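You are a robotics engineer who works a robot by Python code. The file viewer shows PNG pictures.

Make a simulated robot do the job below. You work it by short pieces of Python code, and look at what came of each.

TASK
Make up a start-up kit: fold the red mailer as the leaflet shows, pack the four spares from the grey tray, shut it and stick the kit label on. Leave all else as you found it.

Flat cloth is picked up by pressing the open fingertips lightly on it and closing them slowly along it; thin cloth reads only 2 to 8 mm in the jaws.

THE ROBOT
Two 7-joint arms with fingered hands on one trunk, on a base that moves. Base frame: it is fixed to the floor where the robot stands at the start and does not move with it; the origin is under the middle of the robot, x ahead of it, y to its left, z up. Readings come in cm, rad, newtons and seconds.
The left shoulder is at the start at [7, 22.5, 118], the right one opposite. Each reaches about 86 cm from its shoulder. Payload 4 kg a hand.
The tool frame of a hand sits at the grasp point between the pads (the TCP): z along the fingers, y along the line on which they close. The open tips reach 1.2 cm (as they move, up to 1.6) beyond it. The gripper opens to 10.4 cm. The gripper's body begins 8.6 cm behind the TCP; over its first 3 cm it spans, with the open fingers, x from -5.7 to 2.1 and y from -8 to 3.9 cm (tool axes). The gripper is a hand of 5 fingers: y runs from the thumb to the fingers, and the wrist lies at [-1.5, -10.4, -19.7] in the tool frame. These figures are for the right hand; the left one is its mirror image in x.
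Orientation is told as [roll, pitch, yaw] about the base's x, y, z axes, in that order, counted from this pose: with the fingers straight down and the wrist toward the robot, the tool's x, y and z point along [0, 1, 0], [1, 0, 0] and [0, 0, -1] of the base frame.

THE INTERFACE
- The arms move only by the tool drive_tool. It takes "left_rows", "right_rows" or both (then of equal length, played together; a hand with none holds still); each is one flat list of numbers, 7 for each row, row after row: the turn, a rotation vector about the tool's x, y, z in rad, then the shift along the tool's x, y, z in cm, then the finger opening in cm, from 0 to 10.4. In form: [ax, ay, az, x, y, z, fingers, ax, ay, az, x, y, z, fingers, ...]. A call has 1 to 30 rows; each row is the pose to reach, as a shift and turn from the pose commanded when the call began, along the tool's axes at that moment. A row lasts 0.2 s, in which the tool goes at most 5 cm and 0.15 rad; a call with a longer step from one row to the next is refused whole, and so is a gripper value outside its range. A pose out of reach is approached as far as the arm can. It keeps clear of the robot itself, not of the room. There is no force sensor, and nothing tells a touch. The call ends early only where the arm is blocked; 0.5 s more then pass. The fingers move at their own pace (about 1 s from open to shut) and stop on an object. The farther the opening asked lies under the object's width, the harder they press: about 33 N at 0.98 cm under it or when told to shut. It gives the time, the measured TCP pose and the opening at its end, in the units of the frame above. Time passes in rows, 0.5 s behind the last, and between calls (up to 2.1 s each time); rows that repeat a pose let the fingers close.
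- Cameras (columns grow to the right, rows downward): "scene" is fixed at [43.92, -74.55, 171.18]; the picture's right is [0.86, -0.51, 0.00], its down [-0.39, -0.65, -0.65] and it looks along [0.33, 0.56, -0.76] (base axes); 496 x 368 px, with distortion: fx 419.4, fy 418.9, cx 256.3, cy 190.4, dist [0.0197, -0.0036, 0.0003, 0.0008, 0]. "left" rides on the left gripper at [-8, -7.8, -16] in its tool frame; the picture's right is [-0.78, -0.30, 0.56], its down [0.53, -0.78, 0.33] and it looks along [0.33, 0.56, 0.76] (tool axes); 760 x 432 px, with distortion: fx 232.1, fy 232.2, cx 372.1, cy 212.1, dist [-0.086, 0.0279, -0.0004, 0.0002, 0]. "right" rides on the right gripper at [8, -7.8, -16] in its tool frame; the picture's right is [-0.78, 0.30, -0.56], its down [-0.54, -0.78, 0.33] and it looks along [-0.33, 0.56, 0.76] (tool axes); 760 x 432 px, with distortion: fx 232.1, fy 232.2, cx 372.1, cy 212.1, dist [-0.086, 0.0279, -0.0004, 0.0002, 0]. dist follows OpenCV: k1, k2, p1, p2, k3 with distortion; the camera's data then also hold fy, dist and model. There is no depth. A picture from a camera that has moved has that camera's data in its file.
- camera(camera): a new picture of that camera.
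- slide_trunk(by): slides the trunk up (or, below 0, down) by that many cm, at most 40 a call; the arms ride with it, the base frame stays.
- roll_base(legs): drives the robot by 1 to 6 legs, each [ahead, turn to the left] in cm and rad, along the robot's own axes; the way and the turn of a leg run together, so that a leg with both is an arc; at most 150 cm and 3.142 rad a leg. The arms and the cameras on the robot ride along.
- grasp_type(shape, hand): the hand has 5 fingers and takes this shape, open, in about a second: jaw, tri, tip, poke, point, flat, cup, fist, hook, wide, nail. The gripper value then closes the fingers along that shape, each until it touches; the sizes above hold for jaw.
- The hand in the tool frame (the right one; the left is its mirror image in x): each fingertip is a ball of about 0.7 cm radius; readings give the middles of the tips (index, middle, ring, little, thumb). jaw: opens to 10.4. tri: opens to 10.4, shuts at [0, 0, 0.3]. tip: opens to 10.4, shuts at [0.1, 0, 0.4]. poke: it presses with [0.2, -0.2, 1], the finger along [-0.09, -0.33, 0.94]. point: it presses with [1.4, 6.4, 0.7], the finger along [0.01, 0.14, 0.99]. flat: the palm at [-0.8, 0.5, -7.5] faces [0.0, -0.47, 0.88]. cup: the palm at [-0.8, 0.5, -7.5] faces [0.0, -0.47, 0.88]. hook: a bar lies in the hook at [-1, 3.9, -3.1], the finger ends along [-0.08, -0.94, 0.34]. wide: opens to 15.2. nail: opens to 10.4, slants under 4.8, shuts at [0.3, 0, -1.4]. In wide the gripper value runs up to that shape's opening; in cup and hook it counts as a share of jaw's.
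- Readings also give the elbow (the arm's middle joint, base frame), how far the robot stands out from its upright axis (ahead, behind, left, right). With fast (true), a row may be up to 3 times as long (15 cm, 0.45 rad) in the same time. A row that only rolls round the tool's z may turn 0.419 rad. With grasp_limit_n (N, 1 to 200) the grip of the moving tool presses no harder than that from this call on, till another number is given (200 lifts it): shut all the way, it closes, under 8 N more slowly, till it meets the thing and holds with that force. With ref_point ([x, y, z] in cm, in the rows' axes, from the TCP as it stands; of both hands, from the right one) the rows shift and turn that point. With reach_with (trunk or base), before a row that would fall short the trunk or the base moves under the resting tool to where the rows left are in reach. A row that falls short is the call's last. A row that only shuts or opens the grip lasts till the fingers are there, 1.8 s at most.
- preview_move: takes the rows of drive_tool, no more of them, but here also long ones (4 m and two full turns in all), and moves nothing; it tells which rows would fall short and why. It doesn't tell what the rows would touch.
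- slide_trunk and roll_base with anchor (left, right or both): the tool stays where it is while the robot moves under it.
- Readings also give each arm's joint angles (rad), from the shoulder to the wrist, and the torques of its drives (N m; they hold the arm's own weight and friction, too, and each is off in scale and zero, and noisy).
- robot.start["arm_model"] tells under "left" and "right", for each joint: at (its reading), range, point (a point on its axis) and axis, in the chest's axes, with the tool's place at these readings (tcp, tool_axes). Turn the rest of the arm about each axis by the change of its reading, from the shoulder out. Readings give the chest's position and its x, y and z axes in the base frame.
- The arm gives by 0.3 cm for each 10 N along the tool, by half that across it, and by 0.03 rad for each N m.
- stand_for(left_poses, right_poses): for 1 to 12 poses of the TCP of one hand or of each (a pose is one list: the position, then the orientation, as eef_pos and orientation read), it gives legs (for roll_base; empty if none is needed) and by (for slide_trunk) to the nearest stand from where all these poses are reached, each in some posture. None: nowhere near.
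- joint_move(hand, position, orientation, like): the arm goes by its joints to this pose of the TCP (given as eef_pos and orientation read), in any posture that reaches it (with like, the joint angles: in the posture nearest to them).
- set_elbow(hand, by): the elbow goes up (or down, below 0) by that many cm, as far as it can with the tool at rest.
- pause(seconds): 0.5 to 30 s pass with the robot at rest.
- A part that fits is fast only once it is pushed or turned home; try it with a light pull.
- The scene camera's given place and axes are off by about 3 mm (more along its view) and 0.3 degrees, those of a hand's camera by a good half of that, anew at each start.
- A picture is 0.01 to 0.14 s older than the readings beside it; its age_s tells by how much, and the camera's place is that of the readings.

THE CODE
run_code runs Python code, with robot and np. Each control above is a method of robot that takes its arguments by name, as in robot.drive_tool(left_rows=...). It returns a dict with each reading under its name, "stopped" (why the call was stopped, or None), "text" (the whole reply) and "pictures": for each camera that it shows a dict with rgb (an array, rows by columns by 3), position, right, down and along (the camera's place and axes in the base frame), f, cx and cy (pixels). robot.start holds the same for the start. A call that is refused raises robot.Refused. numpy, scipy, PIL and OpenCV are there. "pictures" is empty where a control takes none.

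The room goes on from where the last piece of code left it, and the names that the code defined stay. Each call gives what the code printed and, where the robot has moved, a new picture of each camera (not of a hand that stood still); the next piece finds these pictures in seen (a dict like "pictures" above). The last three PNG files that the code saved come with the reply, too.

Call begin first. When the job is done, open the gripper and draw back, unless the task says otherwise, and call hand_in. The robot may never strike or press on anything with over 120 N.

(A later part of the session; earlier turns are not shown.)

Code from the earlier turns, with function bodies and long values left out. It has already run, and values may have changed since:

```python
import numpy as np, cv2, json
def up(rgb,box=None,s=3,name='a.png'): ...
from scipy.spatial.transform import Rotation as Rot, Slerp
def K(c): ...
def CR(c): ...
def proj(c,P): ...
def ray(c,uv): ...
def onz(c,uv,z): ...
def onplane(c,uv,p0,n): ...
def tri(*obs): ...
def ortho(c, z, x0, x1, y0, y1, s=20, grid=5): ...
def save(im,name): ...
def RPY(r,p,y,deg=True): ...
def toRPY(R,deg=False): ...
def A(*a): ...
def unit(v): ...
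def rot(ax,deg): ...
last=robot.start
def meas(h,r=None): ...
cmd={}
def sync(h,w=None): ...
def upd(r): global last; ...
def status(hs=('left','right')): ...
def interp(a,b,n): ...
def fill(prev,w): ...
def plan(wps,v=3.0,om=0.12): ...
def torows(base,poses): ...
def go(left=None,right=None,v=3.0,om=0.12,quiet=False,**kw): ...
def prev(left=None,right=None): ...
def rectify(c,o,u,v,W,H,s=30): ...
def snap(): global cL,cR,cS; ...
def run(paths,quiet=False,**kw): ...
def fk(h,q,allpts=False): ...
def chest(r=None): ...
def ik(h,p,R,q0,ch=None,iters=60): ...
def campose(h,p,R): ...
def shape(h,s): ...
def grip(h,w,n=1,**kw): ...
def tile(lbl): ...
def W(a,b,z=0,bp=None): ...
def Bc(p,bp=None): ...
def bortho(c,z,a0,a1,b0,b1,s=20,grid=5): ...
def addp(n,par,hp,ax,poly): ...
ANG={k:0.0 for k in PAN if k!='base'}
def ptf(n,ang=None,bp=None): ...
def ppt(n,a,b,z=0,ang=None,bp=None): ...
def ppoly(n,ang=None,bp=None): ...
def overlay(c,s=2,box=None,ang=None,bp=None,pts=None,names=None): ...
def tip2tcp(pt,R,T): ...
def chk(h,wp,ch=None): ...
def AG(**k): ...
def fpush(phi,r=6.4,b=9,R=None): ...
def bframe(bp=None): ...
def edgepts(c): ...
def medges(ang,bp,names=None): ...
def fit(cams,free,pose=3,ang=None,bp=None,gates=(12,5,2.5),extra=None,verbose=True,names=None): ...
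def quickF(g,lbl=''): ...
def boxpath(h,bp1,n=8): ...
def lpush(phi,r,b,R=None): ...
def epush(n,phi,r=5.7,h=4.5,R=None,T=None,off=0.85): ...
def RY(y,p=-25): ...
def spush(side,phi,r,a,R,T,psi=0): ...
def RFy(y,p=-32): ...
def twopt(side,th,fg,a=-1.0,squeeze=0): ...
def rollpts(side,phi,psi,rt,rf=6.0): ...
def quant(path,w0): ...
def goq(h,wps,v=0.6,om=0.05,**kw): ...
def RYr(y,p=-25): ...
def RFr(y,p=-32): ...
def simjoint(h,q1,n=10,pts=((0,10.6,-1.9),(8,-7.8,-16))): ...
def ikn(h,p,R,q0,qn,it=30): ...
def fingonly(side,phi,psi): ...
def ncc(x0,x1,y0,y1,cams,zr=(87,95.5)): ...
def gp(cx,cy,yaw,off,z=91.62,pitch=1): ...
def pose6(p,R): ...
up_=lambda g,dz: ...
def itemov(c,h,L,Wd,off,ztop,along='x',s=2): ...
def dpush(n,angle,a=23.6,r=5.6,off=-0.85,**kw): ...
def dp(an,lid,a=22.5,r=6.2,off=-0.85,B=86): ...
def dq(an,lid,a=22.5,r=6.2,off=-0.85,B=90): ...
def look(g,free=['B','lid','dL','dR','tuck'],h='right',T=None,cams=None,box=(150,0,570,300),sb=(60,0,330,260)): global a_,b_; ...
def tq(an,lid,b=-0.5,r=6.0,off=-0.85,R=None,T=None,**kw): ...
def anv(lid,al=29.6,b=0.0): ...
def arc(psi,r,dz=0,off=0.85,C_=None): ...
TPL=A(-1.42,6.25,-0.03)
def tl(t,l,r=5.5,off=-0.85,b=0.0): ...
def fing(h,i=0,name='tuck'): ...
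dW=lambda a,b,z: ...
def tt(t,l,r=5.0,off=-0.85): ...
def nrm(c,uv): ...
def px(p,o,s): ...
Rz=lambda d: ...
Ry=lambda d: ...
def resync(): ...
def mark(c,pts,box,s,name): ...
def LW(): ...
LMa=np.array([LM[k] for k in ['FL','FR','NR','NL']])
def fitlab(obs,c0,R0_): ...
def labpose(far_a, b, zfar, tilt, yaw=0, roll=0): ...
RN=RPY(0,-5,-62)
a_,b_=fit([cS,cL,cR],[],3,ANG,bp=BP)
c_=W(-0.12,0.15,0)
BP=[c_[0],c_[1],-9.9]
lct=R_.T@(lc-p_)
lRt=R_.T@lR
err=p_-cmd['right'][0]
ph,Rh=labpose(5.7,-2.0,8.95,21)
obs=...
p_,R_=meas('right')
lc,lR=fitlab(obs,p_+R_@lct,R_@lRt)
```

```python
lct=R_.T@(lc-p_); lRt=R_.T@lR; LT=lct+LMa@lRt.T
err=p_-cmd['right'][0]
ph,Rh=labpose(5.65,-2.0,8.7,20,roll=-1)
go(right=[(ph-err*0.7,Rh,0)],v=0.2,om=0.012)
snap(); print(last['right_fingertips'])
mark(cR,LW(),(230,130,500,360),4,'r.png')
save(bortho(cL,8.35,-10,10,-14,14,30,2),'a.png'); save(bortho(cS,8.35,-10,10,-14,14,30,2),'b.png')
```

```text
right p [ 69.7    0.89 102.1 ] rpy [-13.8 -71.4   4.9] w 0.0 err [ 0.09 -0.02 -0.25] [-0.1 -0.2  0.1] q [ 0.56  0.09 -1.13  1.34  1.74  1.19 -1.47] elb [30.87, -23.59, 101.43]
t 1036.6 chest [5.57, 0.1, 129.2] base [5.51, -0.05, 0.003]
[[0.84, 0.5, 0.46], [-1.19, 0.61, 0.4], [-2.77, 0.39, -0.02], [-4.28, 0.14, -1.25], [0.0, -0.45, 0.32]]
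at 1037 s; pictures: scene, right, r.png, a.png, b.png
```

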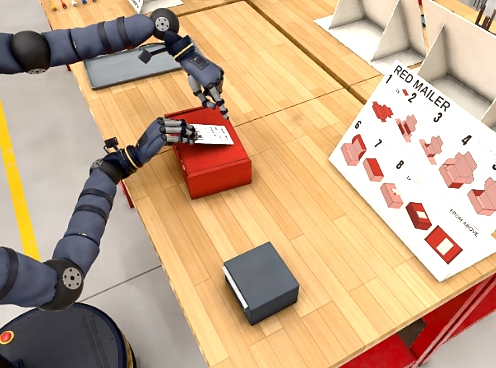

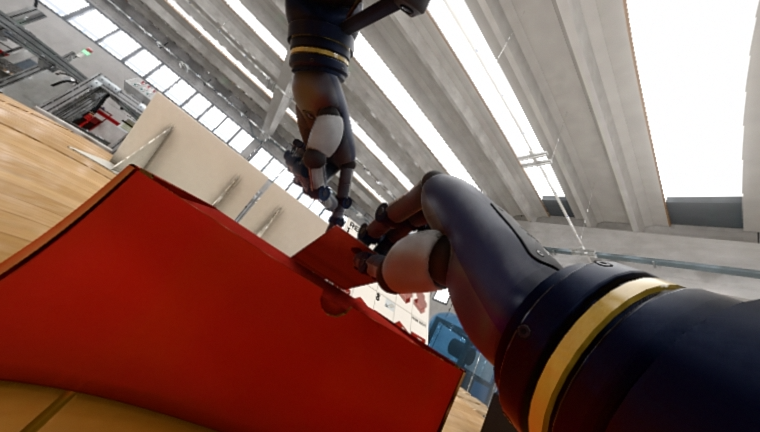

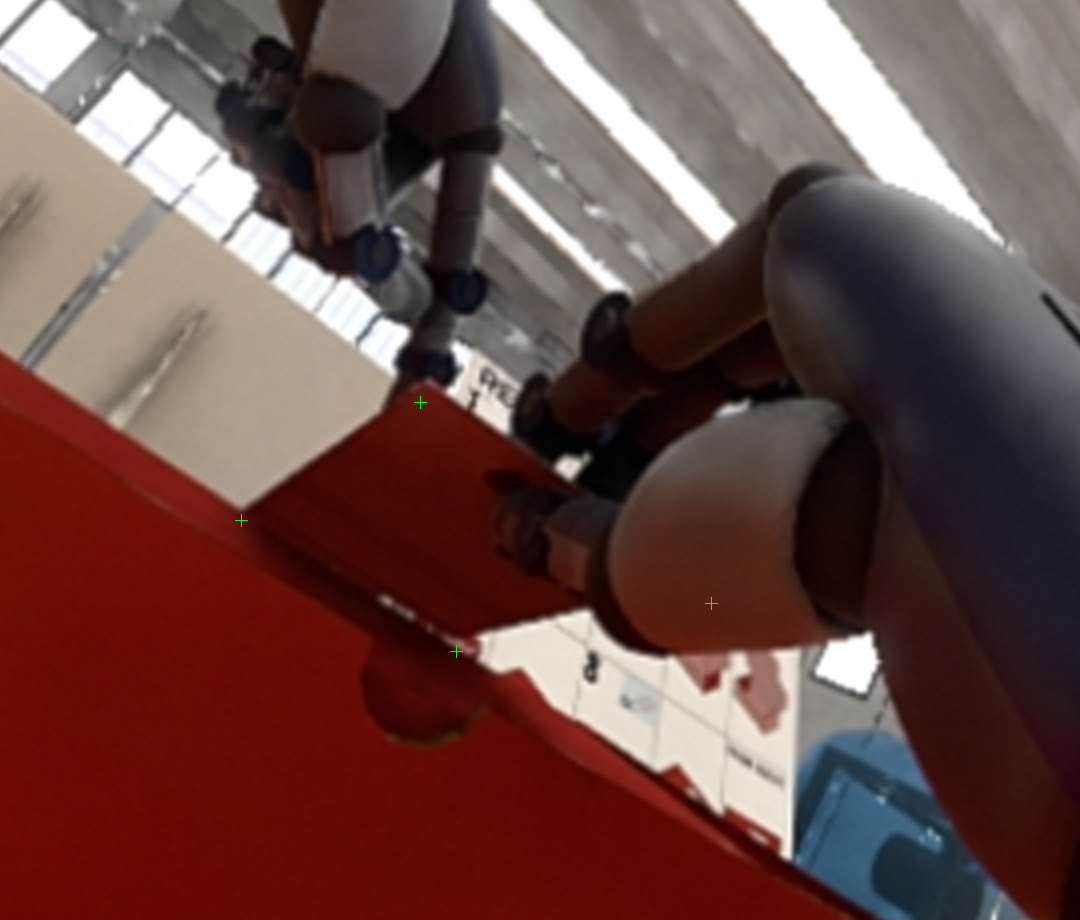

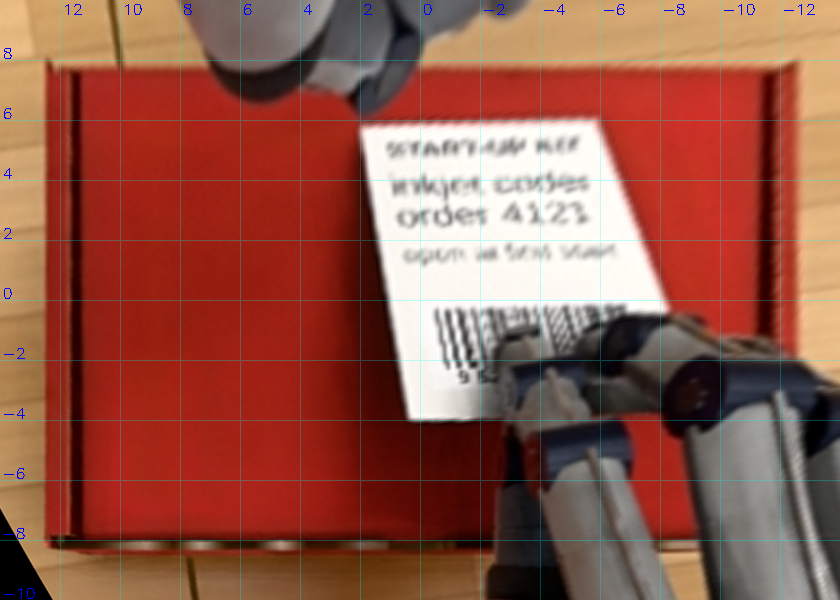

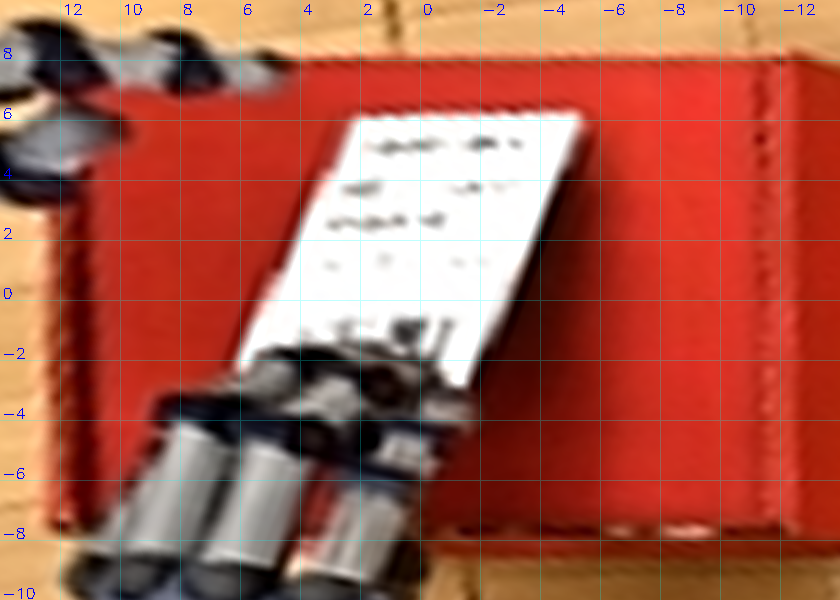

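```python
p,R,_=cmd['right']
go(right=[(p+dW(-0.33,-0.05,0),Rz(-0.8)@R,0)],v=0.15,om=0.01,quiet=True)
go(right=[(p+dW(-0.33,-0.05,-0.35),Rz(-0.8)@R,0)],v=0.15)
errL=meas('left')[0]-cmd['left'][0]; print(errL,last['left_fingertips'][0])
TPL=A(*last['left_fingertips'][0])
go(left=[(tip2tcp(W(4.7,-2.0,11),RN,TPL)-errL*A(1,1,0),RN,0)],v=0.8,quiet=True)
go(left=[(tip2tcp(W(4.7,-2.0,9.75),RN,TPL)-errL*A(1,1,0),RN,0)],v=0.3,quiet=True)
p_,R_=meas('left'); print(Bc(p_+R_@A(*last['left_fingertips'][0])))
snap(); mark(cL,LW(),(300,100,560,300),4,'l.png'); save(bortho(cS,8.35,-10,10,-14,14,30,2),'b.png');save(bortho(cL,8.35,-10,10,-14,14,30,2),'a.png')
```

```text
right p [ 69.27   1.03 101.98] rpy [-13.9 -71.3   4.4] w 0.0 err [-0.01  0.12 -0.02] [-0.1 -0.1  0.3] q [ 0.55  0.08 -1.13  1.34  1.73  1.2  -1.47] elb [30.82, -23.45, 101.5]
t 1038.4 chest [5.57, 0.12, 129.2] base [5.51, -0.05, 0.003]
[ 0.15619701 -0.05941802 -0.07539077] [-1.31, 6.27, 0.05]
[ 4.64309758 -2.08420802  9.80379024]
at 1041 s; pictures: scene, right, left, l.png, b.png, a.png
```

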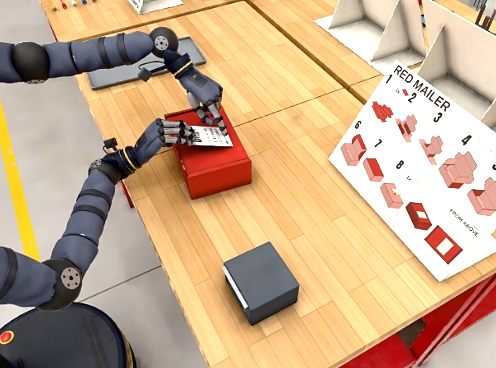

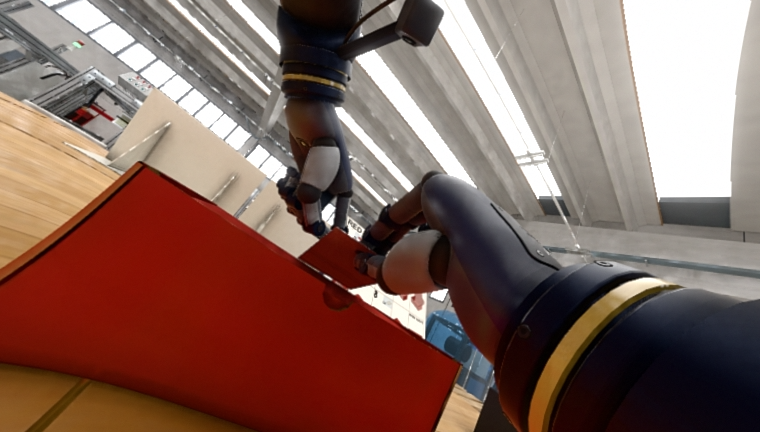

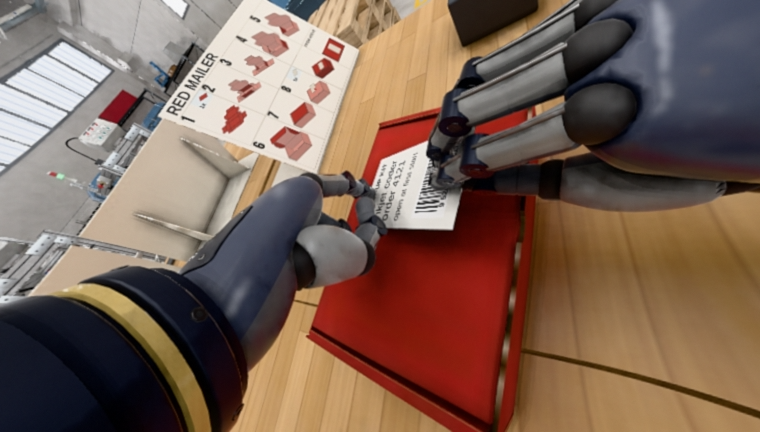

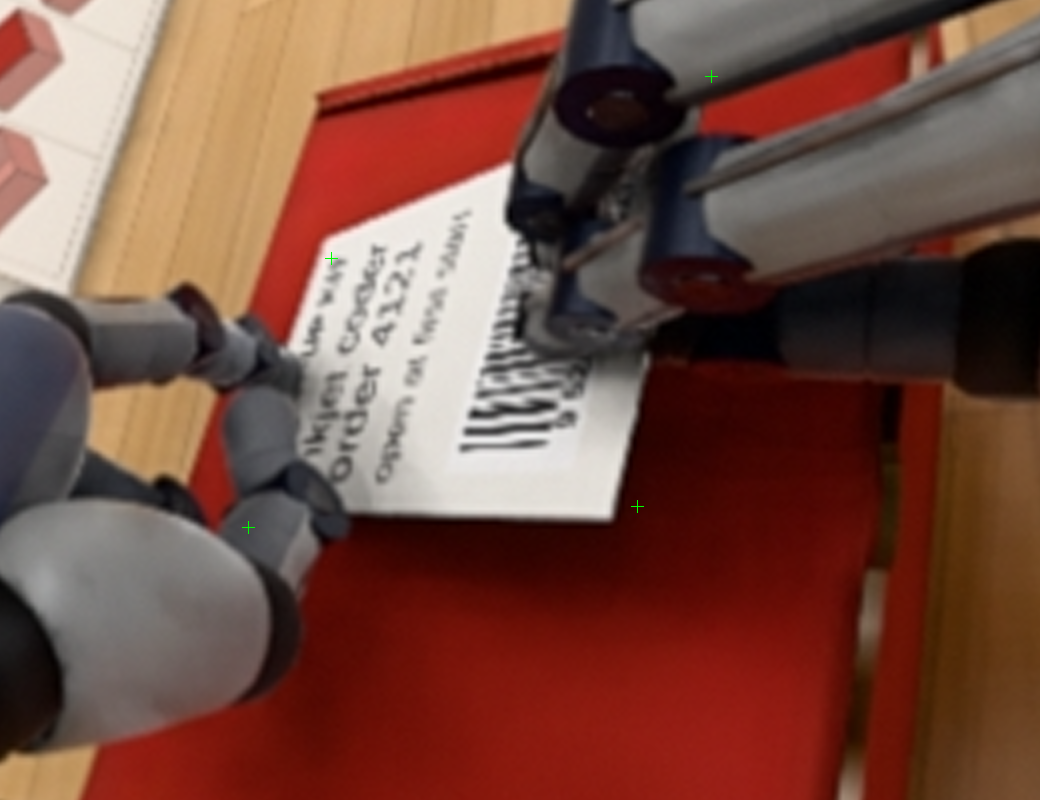

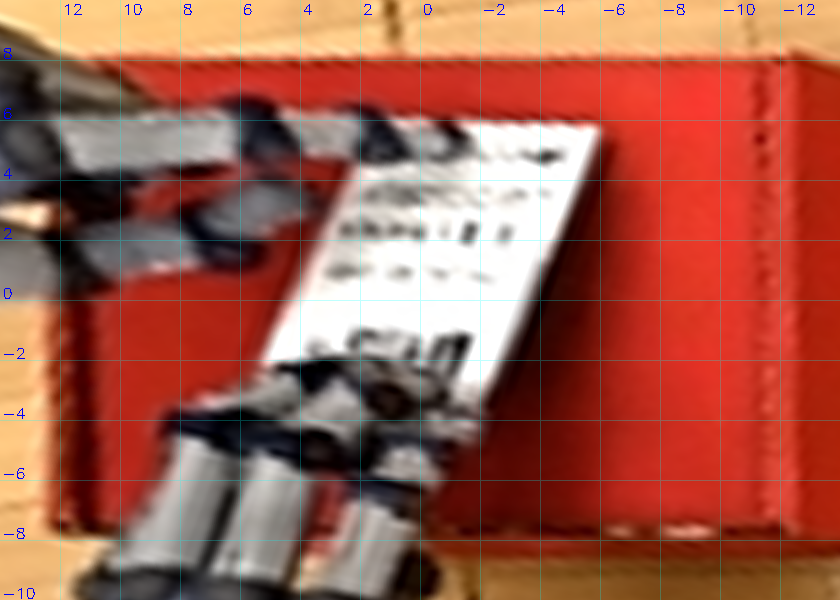

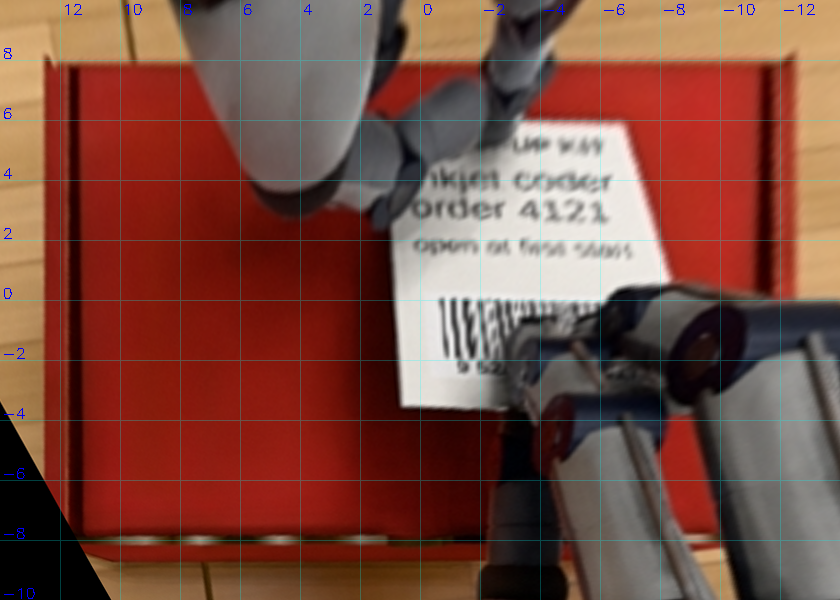

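```python
print(last['right_fingertips'])
mark(cR,LW(),(270,200,410,320),7,'r.png'); mark(cS,LW(),(175,105,255,165),12,'s.png')
```

```text
[[0.42, 0.54, 0.39], [-1.01, 0.48, 0.23], [-2.87, 0.61, -0.07], [-4.07, 0.3, -1.22], [-0.13, -0.46, 0.35]]
at 1041 s; pictures: r.png, s.png
```

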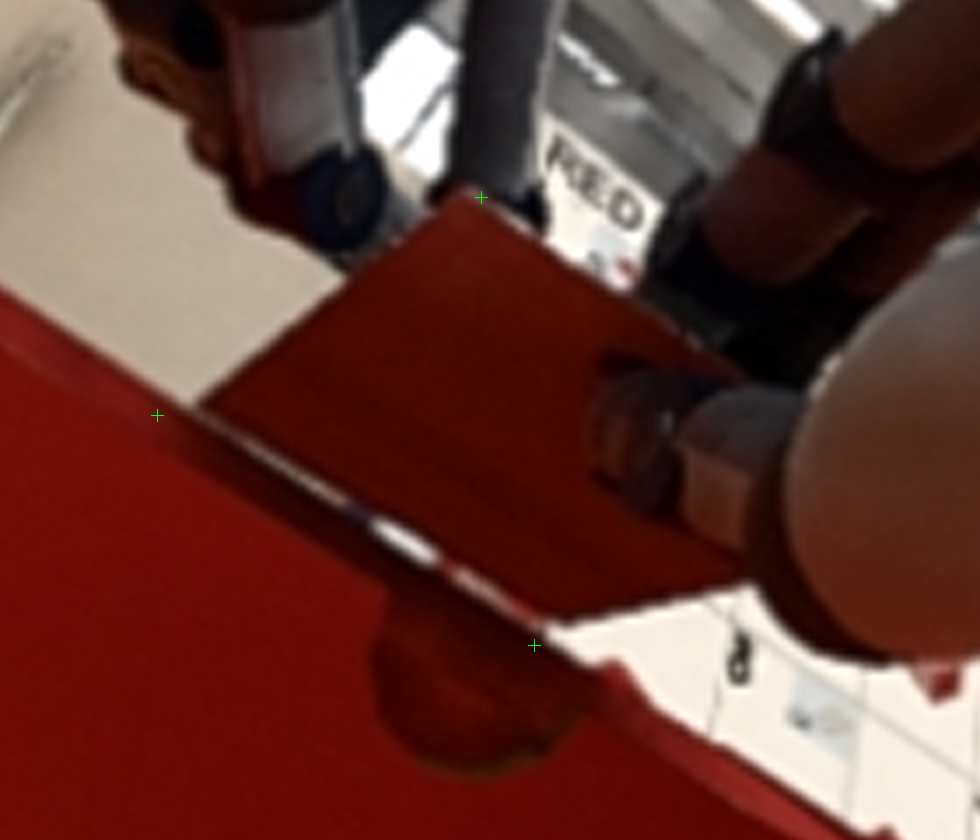

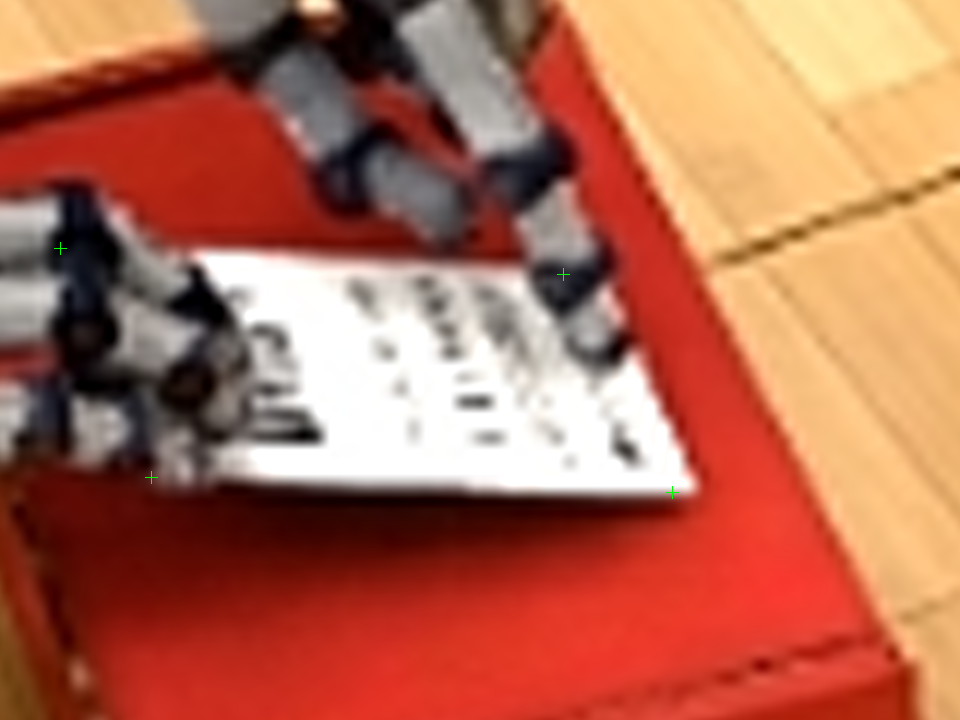

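```python
obs=[(cR,k,px(v,(270,200),7)) for k,v in {'NL':(466,186),'FL':(197,406),'FR':(556,627)}.items()]+[(cS,k,px(v,(175,105),12)) for k,v in {'FR':(698,492)}.items()]+[(cL,k,px(v,(300,100),4)) for k,v in {'FR':(324,240),'NL':(612,520)}.items()]
p_,R_=meas('right')
lc,lR=fitlab(obs,p_+R_@lct,R_@lRt)
e=Rot.from_matrix(Rz(-BP[2])@lR).as_euler('xyz',degrees=True)
print(Bc(lc),e); cs=np.array([Bc(lc+lR@k) for k in LMa]); print(cs.round(2))
lct=R_.T@(lc-p_); lRt=R_.T@lR; LT=lct+LMa@lRt.T
err=p_-cmd['right'][0]
ph,Rh=labpose(5.7,-2.0,8.3,e[1],roll=e[0]*0.5)
print(Bc(ph)-Bc(p_), np.degrees(Rot.from_matrix(Rh@R_.T).as_rotvec()))
```

```text
res [-0.9  0.1 -1.2 -0.8  0.7  0.6 -1.5 -0.5 -0.  -0.3 -0.1 -0.9]
[ 0.11198882 -2.19695957 10.60017469] [-1.00588579 17.61260447 -3.36776308]
[[ 5.74  1.28  8.81]
 [ 5.33 -6.31  8.94]
 [-5.51 -5.67 12.39]
 [-5.11  1.92 12.26]]
[ 0.15376781 -0.06010092 -0.57638335] [ 0.46966465 -0.09627062  3.21556319]
at 1041 s; pictures: none, as the robot has not moved
```

```python
go(right=[(ph-err+A(0,0,0.3),Rh,0)],v=0.2,om=0.015,quiet=True)
pl=cmd['left'][0].copy()
go(left=[(pl+A(0,0,-0.95),RN,0)],v=0.3)
print(last['right_fingertips'],last['left_fingertips'][0])
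p_,R_=meas('left'); print(Bc(p_+R_@A(*last['left_fingertips'][0])))
snap(); mark(cR,LW(),(270,200,410,320),7,'r.png'); save(bortho(cS,8.35,-10,10,-14,14,30,2),'b.png');save(bortho(cL,8.35,-10,10,-14,14,30,2),'a.png')
```

```text
left p [76.37  5.69 98.67] rpy [  0.   -5.8 -61.9] w 0.0 err [ 0.21 -0.04  0.37] [-0.7 -0.4  0.1] q [ 1.11  0.19 -0.8   0.78  1.29 -1.1  -0.81] elb [42.67, 27.21, 116.07]
t 1043.9 chest [5.58, -0.05, 129.29] base [5.51, -0.05, 0.003]
[[0.67, 0.69, 0.48], [-0.99, 0.49, 0.43], [-2.71, 0.43, -0.11], [-4.18, 0.44, -1.27], [0.16, -0.48, 0.31]] [-1.36, 6.4, -0.12]
[ 4.78517705 -2.08018259  9.43469003]
at 1044 s; pictures: scene, right, left, r.png, b.png, a.png
```

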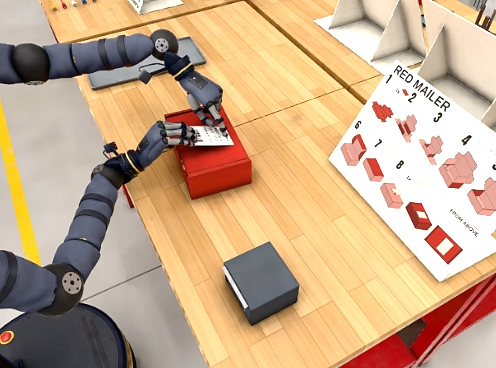

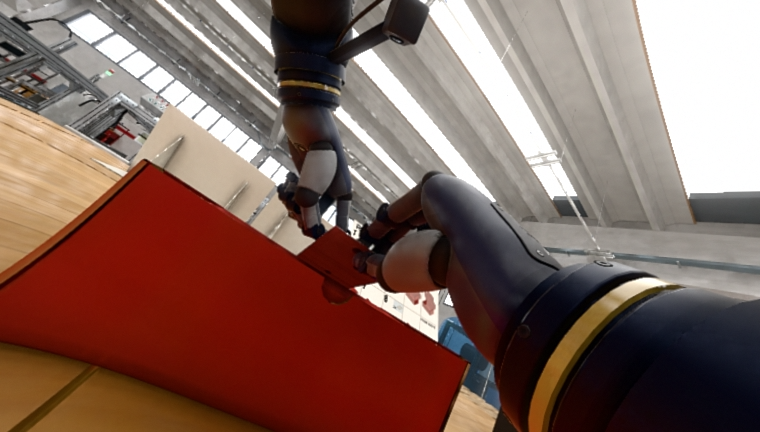

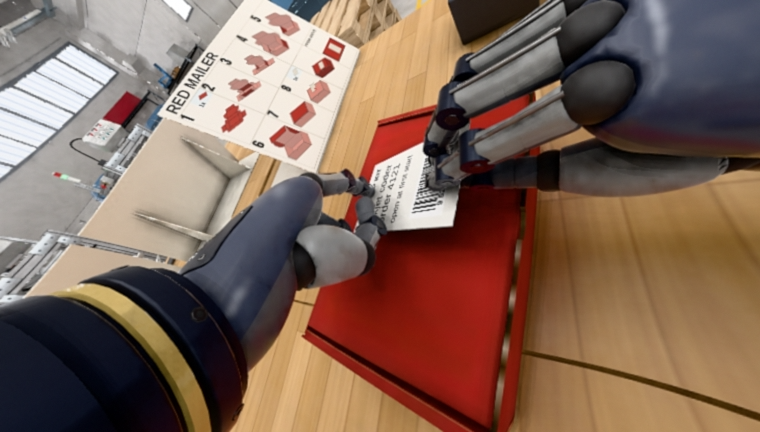

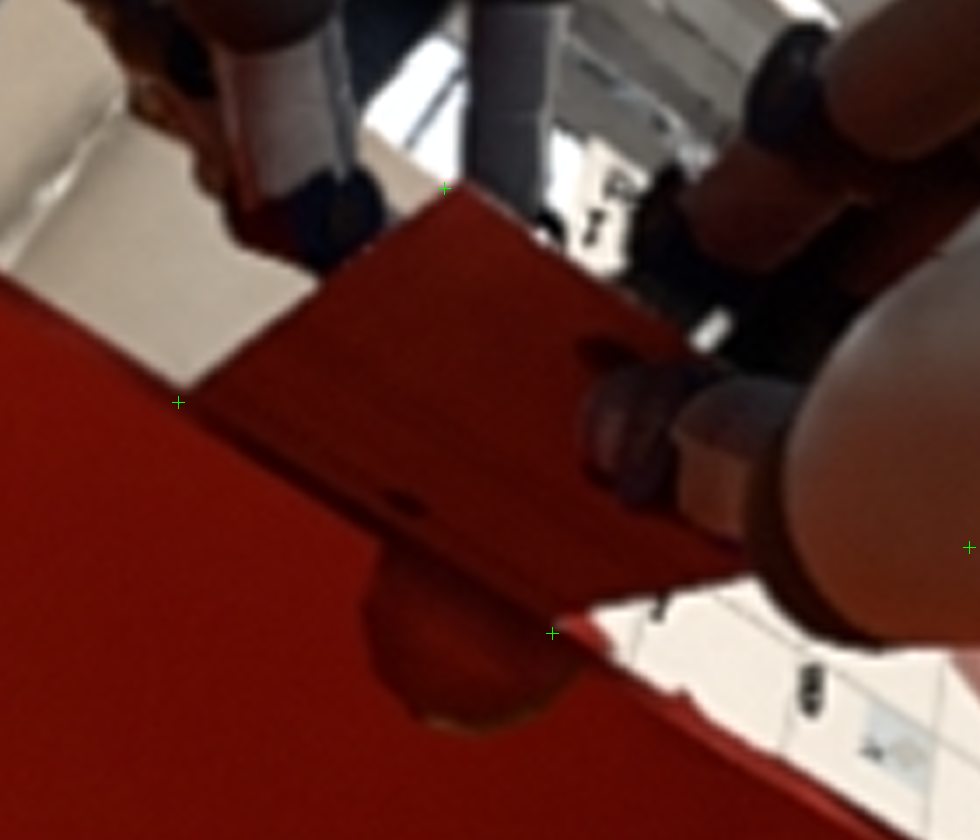

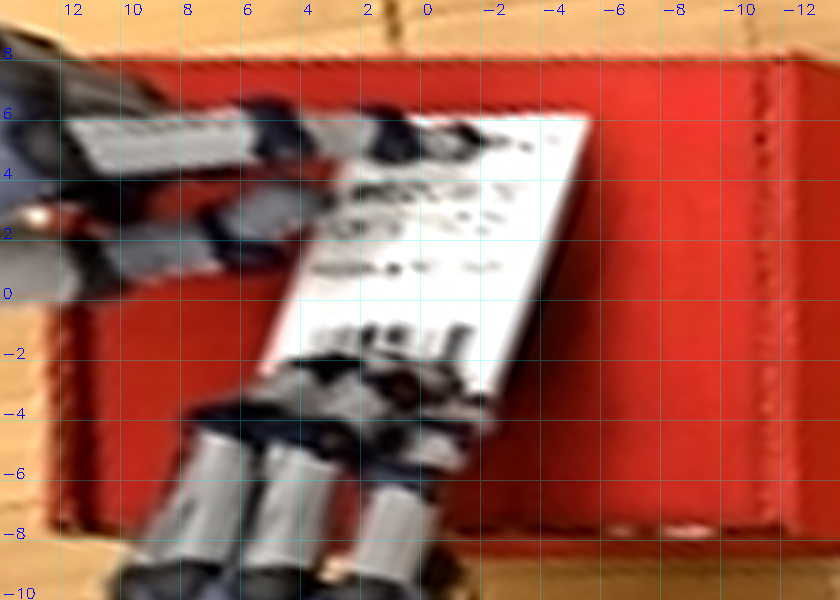

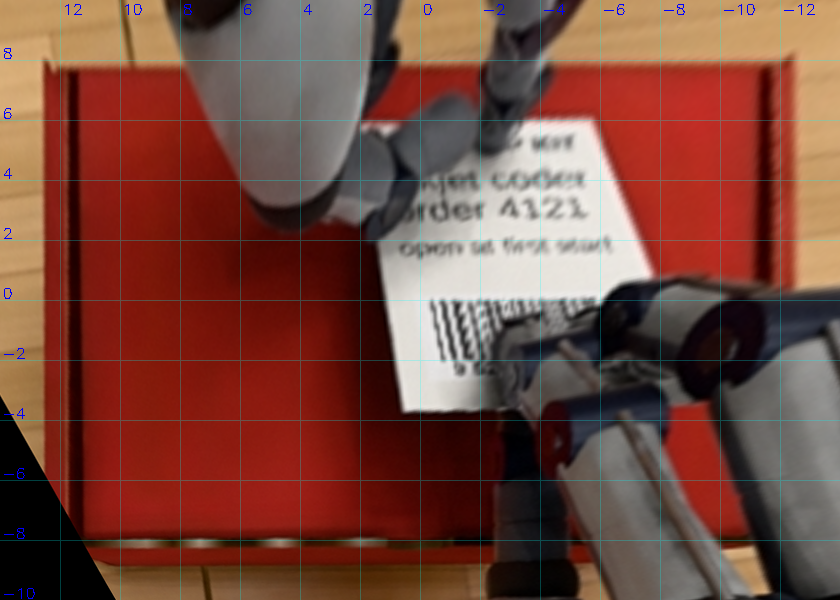

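```python
p,R,_=cmd['right']
go(right=[(p+A(0,0,0.3),R,1.4)],v=0.4,quiet=True)
grip('right',1.4,2)
print(last['right_fingertips'])
p_,R_=meas('right'); print(Bc(p_+R_@A(*last['right_fingertips'][4])))
go(right=[(p+dW(-1.6,0,0.3),R,1.4),(p+dW(-3.5,0,0.6),R,1.4)],v=0.3)
snap(); status(['left'])
save(bortho(cS,8.3,-10,10,-14,14,30,2),'b.png');save(bortho(cL,8.3,-10,10,-14,14,30,2),'a.png')
```

```text
[[0.6, 1.44, 0.52], [-0.96, 1.44, 0.35], [-2.81, 1.58, 0.1], [-4.18, 1.68, -1.25], [0.0, -1.58, 0.3]]
[-4.29713366 -2.19758154 10.25826702]
right p [ 65.95   1.64 102.36] rpy [-12.6 -71.7   6.8] w 1.22 err [-0.02  0.21  0.04] [-0.  -0.3  0.4] q [ 0.5   0.14 -1.17  1.48  1.72  1.2  -1.5 ] elb [28.93, -25.74, 100.8]
t 1048.7 chest [5.58, -0.03, 129.29] base [5.51, -0.05, 0.003]
left p [76.27  5.71 98.45] rpy [  0.1  -5.6 -61.9] w 0.0 err [ 0.11 -0.02  0.15] [-0.5 -0.3  0.1] q [ 1.11  0.18 -0.8   0.78  1.29 -1.1  -0.81] elb [42.21, 27.05, 115.76]
t 1048.7 chest [5.58, -0.03, 129.29] base [5.51, -0.05, 0.003]
at 1049 s; pictures: scene, right, b.png, a.png
```

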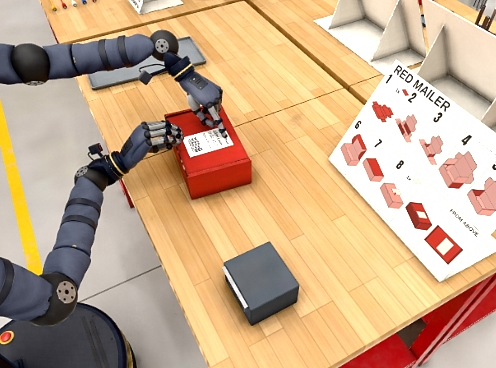

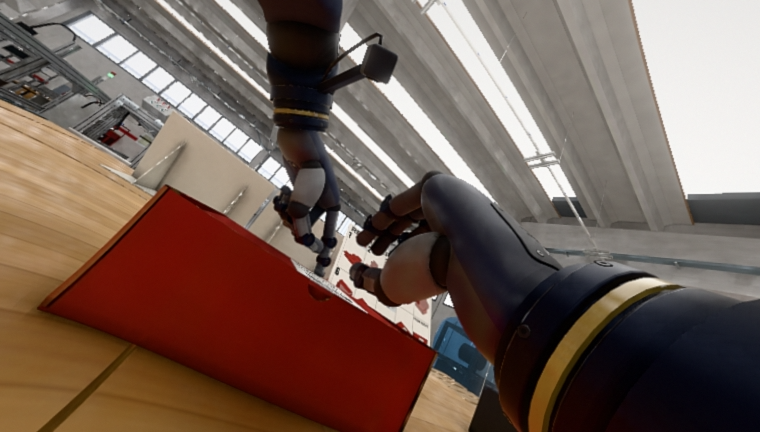

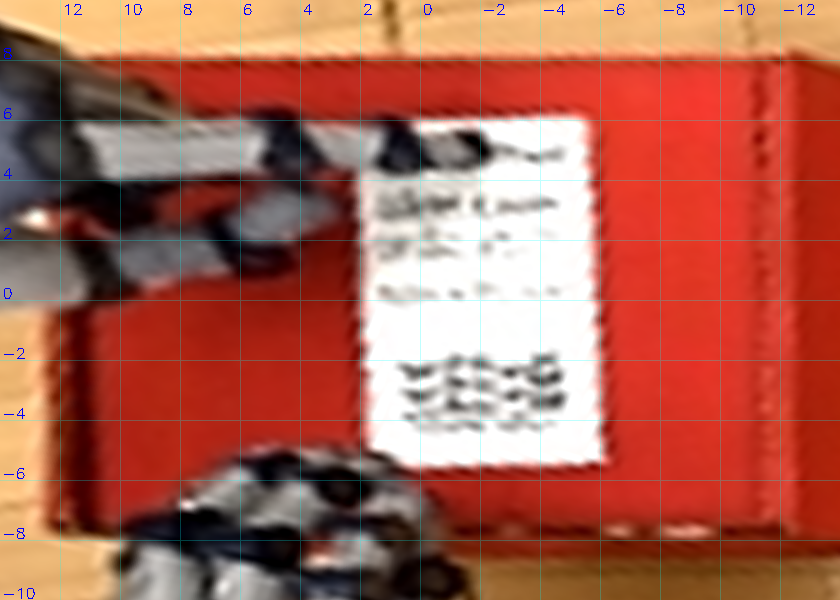

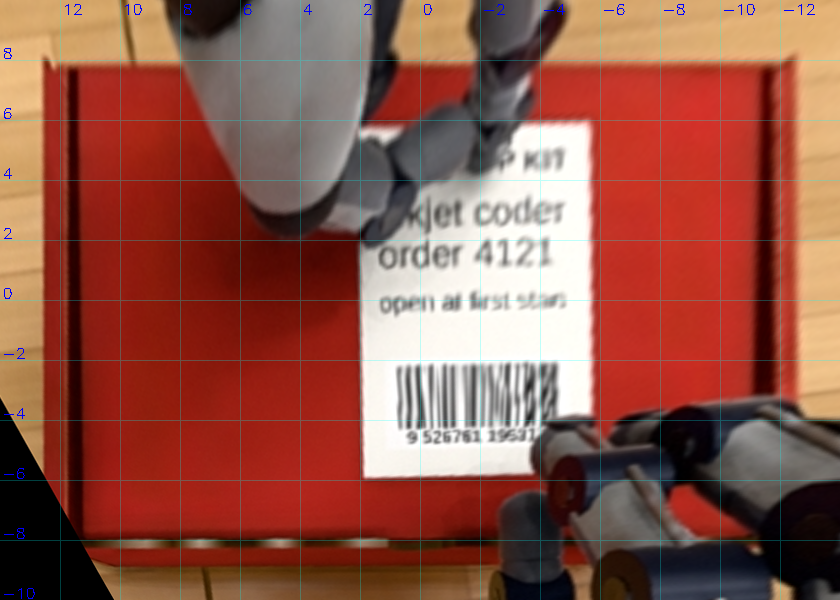

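```python
p,R,_=cmd['right']
w=[(p+dW(-3,0,3),R,1.4),(p+dW(-8,-12,6),R,4)]
r=prev(right=w); assert 'every row' in r['text']
go(right=w,v=1.5,quiet=True)
go(left=[(cmd['left'][0]+A(0,0,-0.3),RN,0)],v=0.3,quiet=True); upd(robot.pause(seconds=1))
go(left=[(cmd['left'][0]+A(0,0,2.0),RN,0)],v=0.6,quiet=True)
def press(a,b,depth=0.75,hold=1.0):
    zs=8.33-(8-a)*0.017+0.7
    go(left=[(tip2tcp(W(a,b,zs+1.3),RN,TPL),RN,0)],v=1.5,quiet=True)
    t0=np.array(last['left_joint torques'])
    go(left=[(tip2tcp(W(a,b,zs-depth),RN,TPL),RN,0)],v=0.35,quiet=True)
    upd(robot.pause(seconds=hold))
    p_,R_=meas('left'); print(Bc(p_+R_@A(*last['left_fingertips'][0])).round(2),(np.array(last['left_joint torques'])-t0).round(1))
    go(left=[(tip2tcp(W(a,b,zs+1.3),RN,TPL),RN,0)],v=0.6,quiet=True)
press(0.1,-1.95,0.85,2.5)
snap(); save(bortho(cL,8.3,-10,10,-14,14,30,2),'a.png')
```

```text
every row is in reach
right fingertips at the last pose, as now bent (base frame): [[57.0, -8.4, 109.4], [56.7, -9.9, 109.5], [56.3, -11.7, 109.8], [55.0, -12.9, 110.5], [55.8, -9.0, 106.7]]
[ 0.17 -2.14  8.9 ] [-5.6  0.6 -3.8 -2.3 -1.2 -1.3 -0.2]
at 1061 s; pictures: scene, right, left, a.png
```

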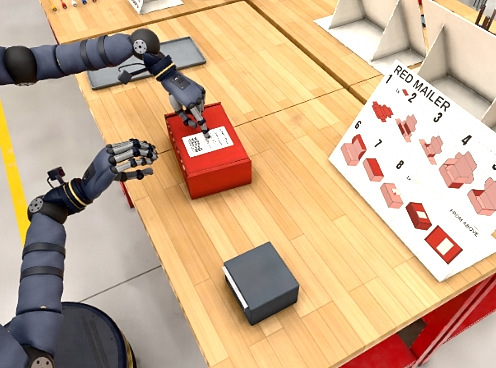

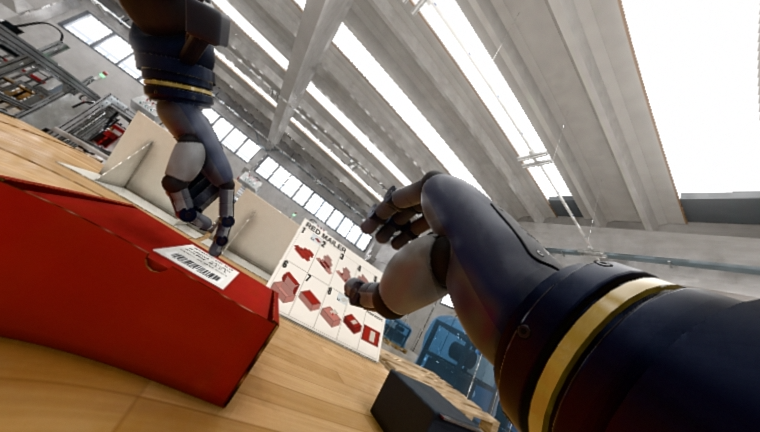

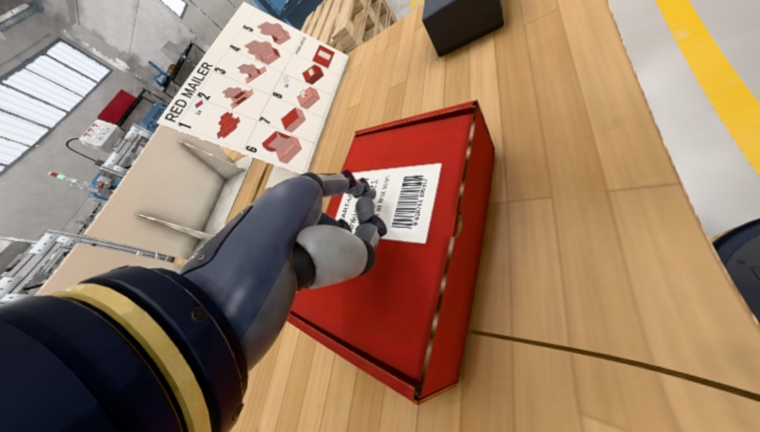

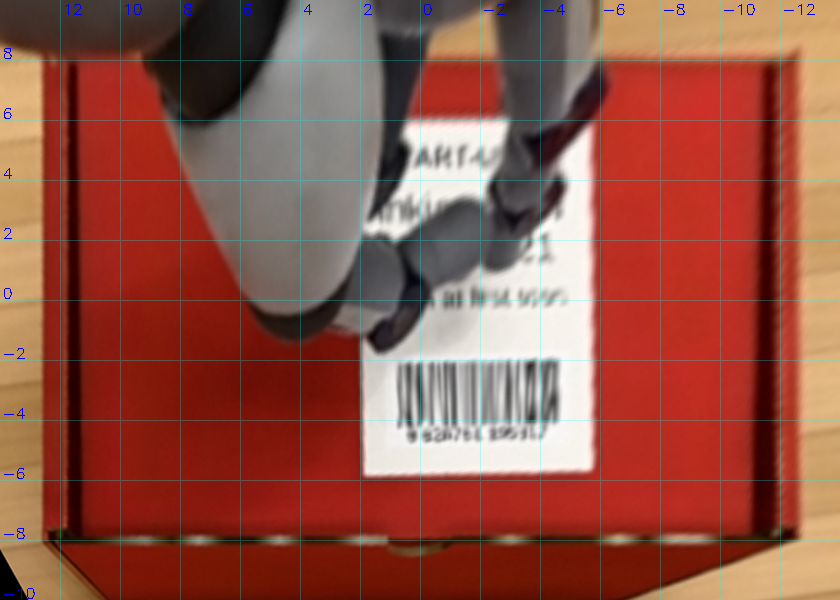

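```python
for a,b in [(-4.3,0.6),(-4.3,-1.9),(-4.3,-4.5),(0.1,-4.5),(4.5,-4.4),(4.5,0.7),(0.1,0.7),(2.3,-1.9),(-2.1,-1.9)]:
    press(a,b,0.95,1.0)
press(0.1,-1.9,1.3,2.0)
snap(); save(bortho(cL,8.3,-10,10,-14,14,30,2),'a.png'); save(bortho(cS,8.3,-10,10,-14,14,30,2),'b.png')
```

```text
[-4.26  0.46  8.74] [-5.8 -0.2 -3.5 -1.5 -0.9 -0.8 -0.1]
[-4.16 -2.14  8.77] [-6.6 -0.4 -3.4 -1.8 -0.8 -1.3 -0.2]
[-4.2  -4.58  8.72] [-6.1  0.3 -3.6 -1.8 -0.8 -1.4 -0. ]
[ 0.29 -4.65  8.87] [-5.7 -1.  -3.4 -1.9 -0.6 -1.5 -0.2]
[ 4.71 -4.6   9.04] [-5.9  0.2 -3.2 -2.6 -1.  -1.2 -0.2]
[4.4  0.5  8.97] [-6.5  0.2 -2.9 -2.2 -1.3 -0.7 -0.2]
[0.2  0.58 8.74] [-6.4 -0.4 -3.6 -1.9 -1.  -0.8 -0.1]
[ 2.41 -2.13  8.81] [-6.9 -1.6 -3.6 -1.9 -0.8 -1.3 -0.2]
[-1.86 -1.97  8.81] [-6.3  0.4 -2.9 -1.9 -1.2 -1.3 -0.2]
[ 0.1  -1.98  8.91] [-7.9 -1.2 -4.7 -3.1 -1.3 -1.6 -0.3]
at 1113 s; pictures: scene, a.png, b.png
```

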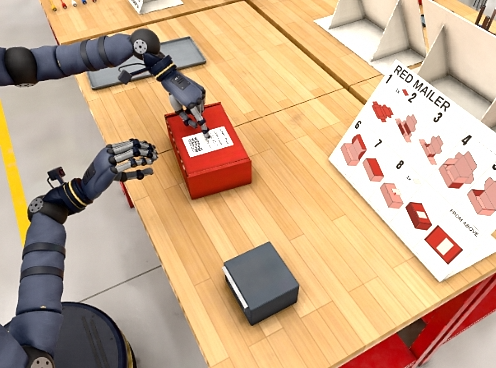

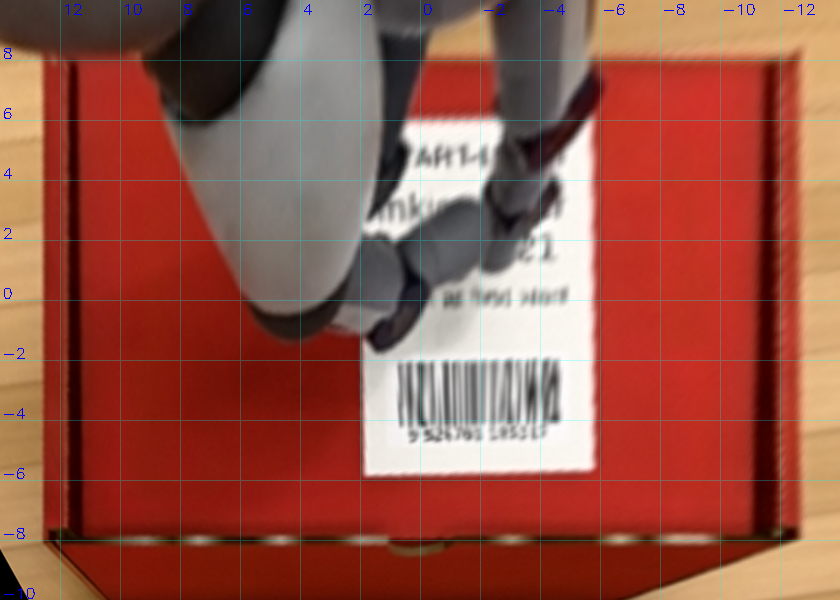

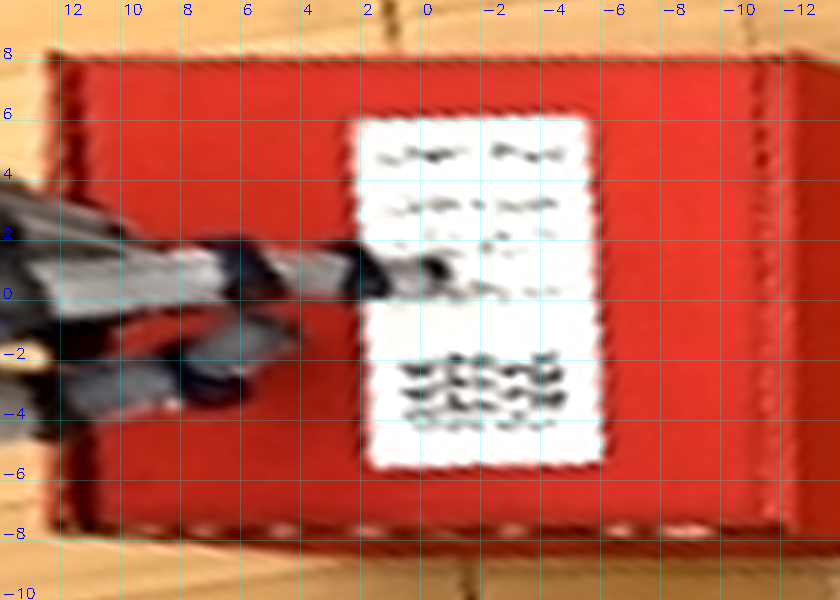

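```python
cS0=cS; cL0=cL
zs=8.9
go(left=[(tip2tcp(W(0.1,-1.9,zs-0.3),RN,TPL),RN,0)],v=0.3,quiet=True)
go(left=[(tip2tcp(W(-0.9,-1.9,zs-0.3),RN,TPL),RN,0)],v=0.15)
go(left=[(tip2tcp(W(-0.9,-1.9,zs+1.3),RN,TPL),RN,0),(tip2tcp(W(0.1,-1.9,zs+1.3),RN,TPL),RN,0)],v=0.5,quiet=True)
snap(); save(bortho(cL,8.3,-10,10,-14,14,30,2),'a.png'); save(bortho(cS,8.3,-10,10,-14,14,30,2),'b.png')
```

```text
left p [70.92  6.75 98.26] rpy [  0.1  -5.6 -61.7] w 0.0 err [0.1  0.02 0.16] [-0.5 -0.3  0.4] q [ 0.96  0.35 -0.81  1.18  1.23 -1.13 -0.6 ] elb [39.27, 32.63, 112.2]
t 1116.0 chest [5.71, -0.02, 129.23] base [5.51, -0.04, 0.003]
at 1118 s; pictures: scene, a.png, b.png
```

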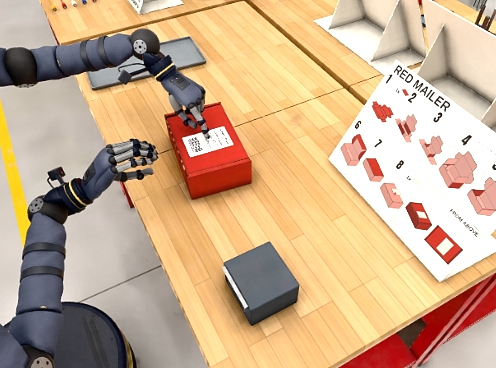

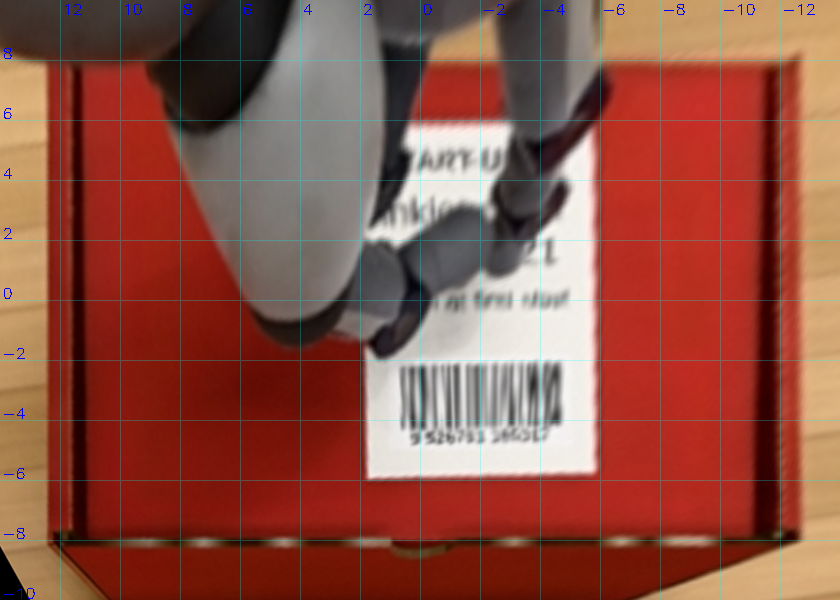

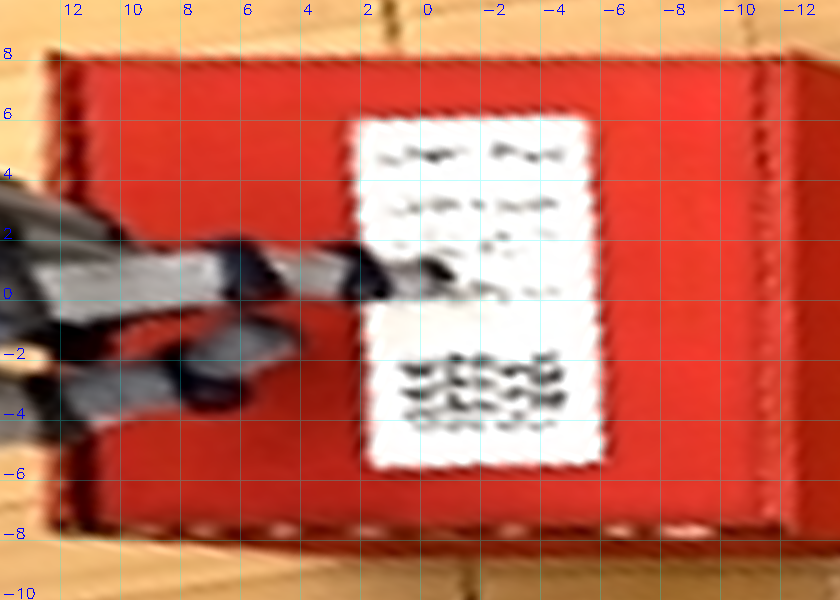

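```python
go(left=[(tip2tcp(W(0.6,-1.9,zs+1),RN,TPL),RN,0),(tip2tcp(W(0.6,-1.9,zs-0.75),RN,TPL),RN,0)],v=0.3,quiet=True)
go(left=[(tip2tcp(W(-1.2,-1.9,zs-0.75),RN,TPL),RN,0)],v=0.15); print(last['left_fingertips'][0])
go(left=[(tip2tcp(W(-1.2,-1.9,zs+1.3),RN,TPL),RN,0),(tip2tcp(W(0.1,-1.9,zs+1.3),RN,TPL),RN,0)],v=0.5,quiet=True)
snap(); save(bortho(cL,8.3,-10,10,-14,14,30,2),'a.png'); save(bortho(cS,8.3,-10,10,-14,14,30,2),'b.png')
```

```text
left p [70.78  6.67 98.19] rpy [  0.1  -6.2 -61.5] w 0.0 err [ 0.26 -0.11  0.54] [-1.  -0.7  0.5] q [ 0.95  0.35 -0.8   1.2   1.23 -1.12 -0.6 ] elb [38.52, 32.35, 112.17]
t 1122.5 chest [5.57, 0.04, 129.1] base [5.51, -0.04, 0.003]
[-1.46, 6.32, -0.07]
at 1124 s; pictures: scene, a.png, b.png
```

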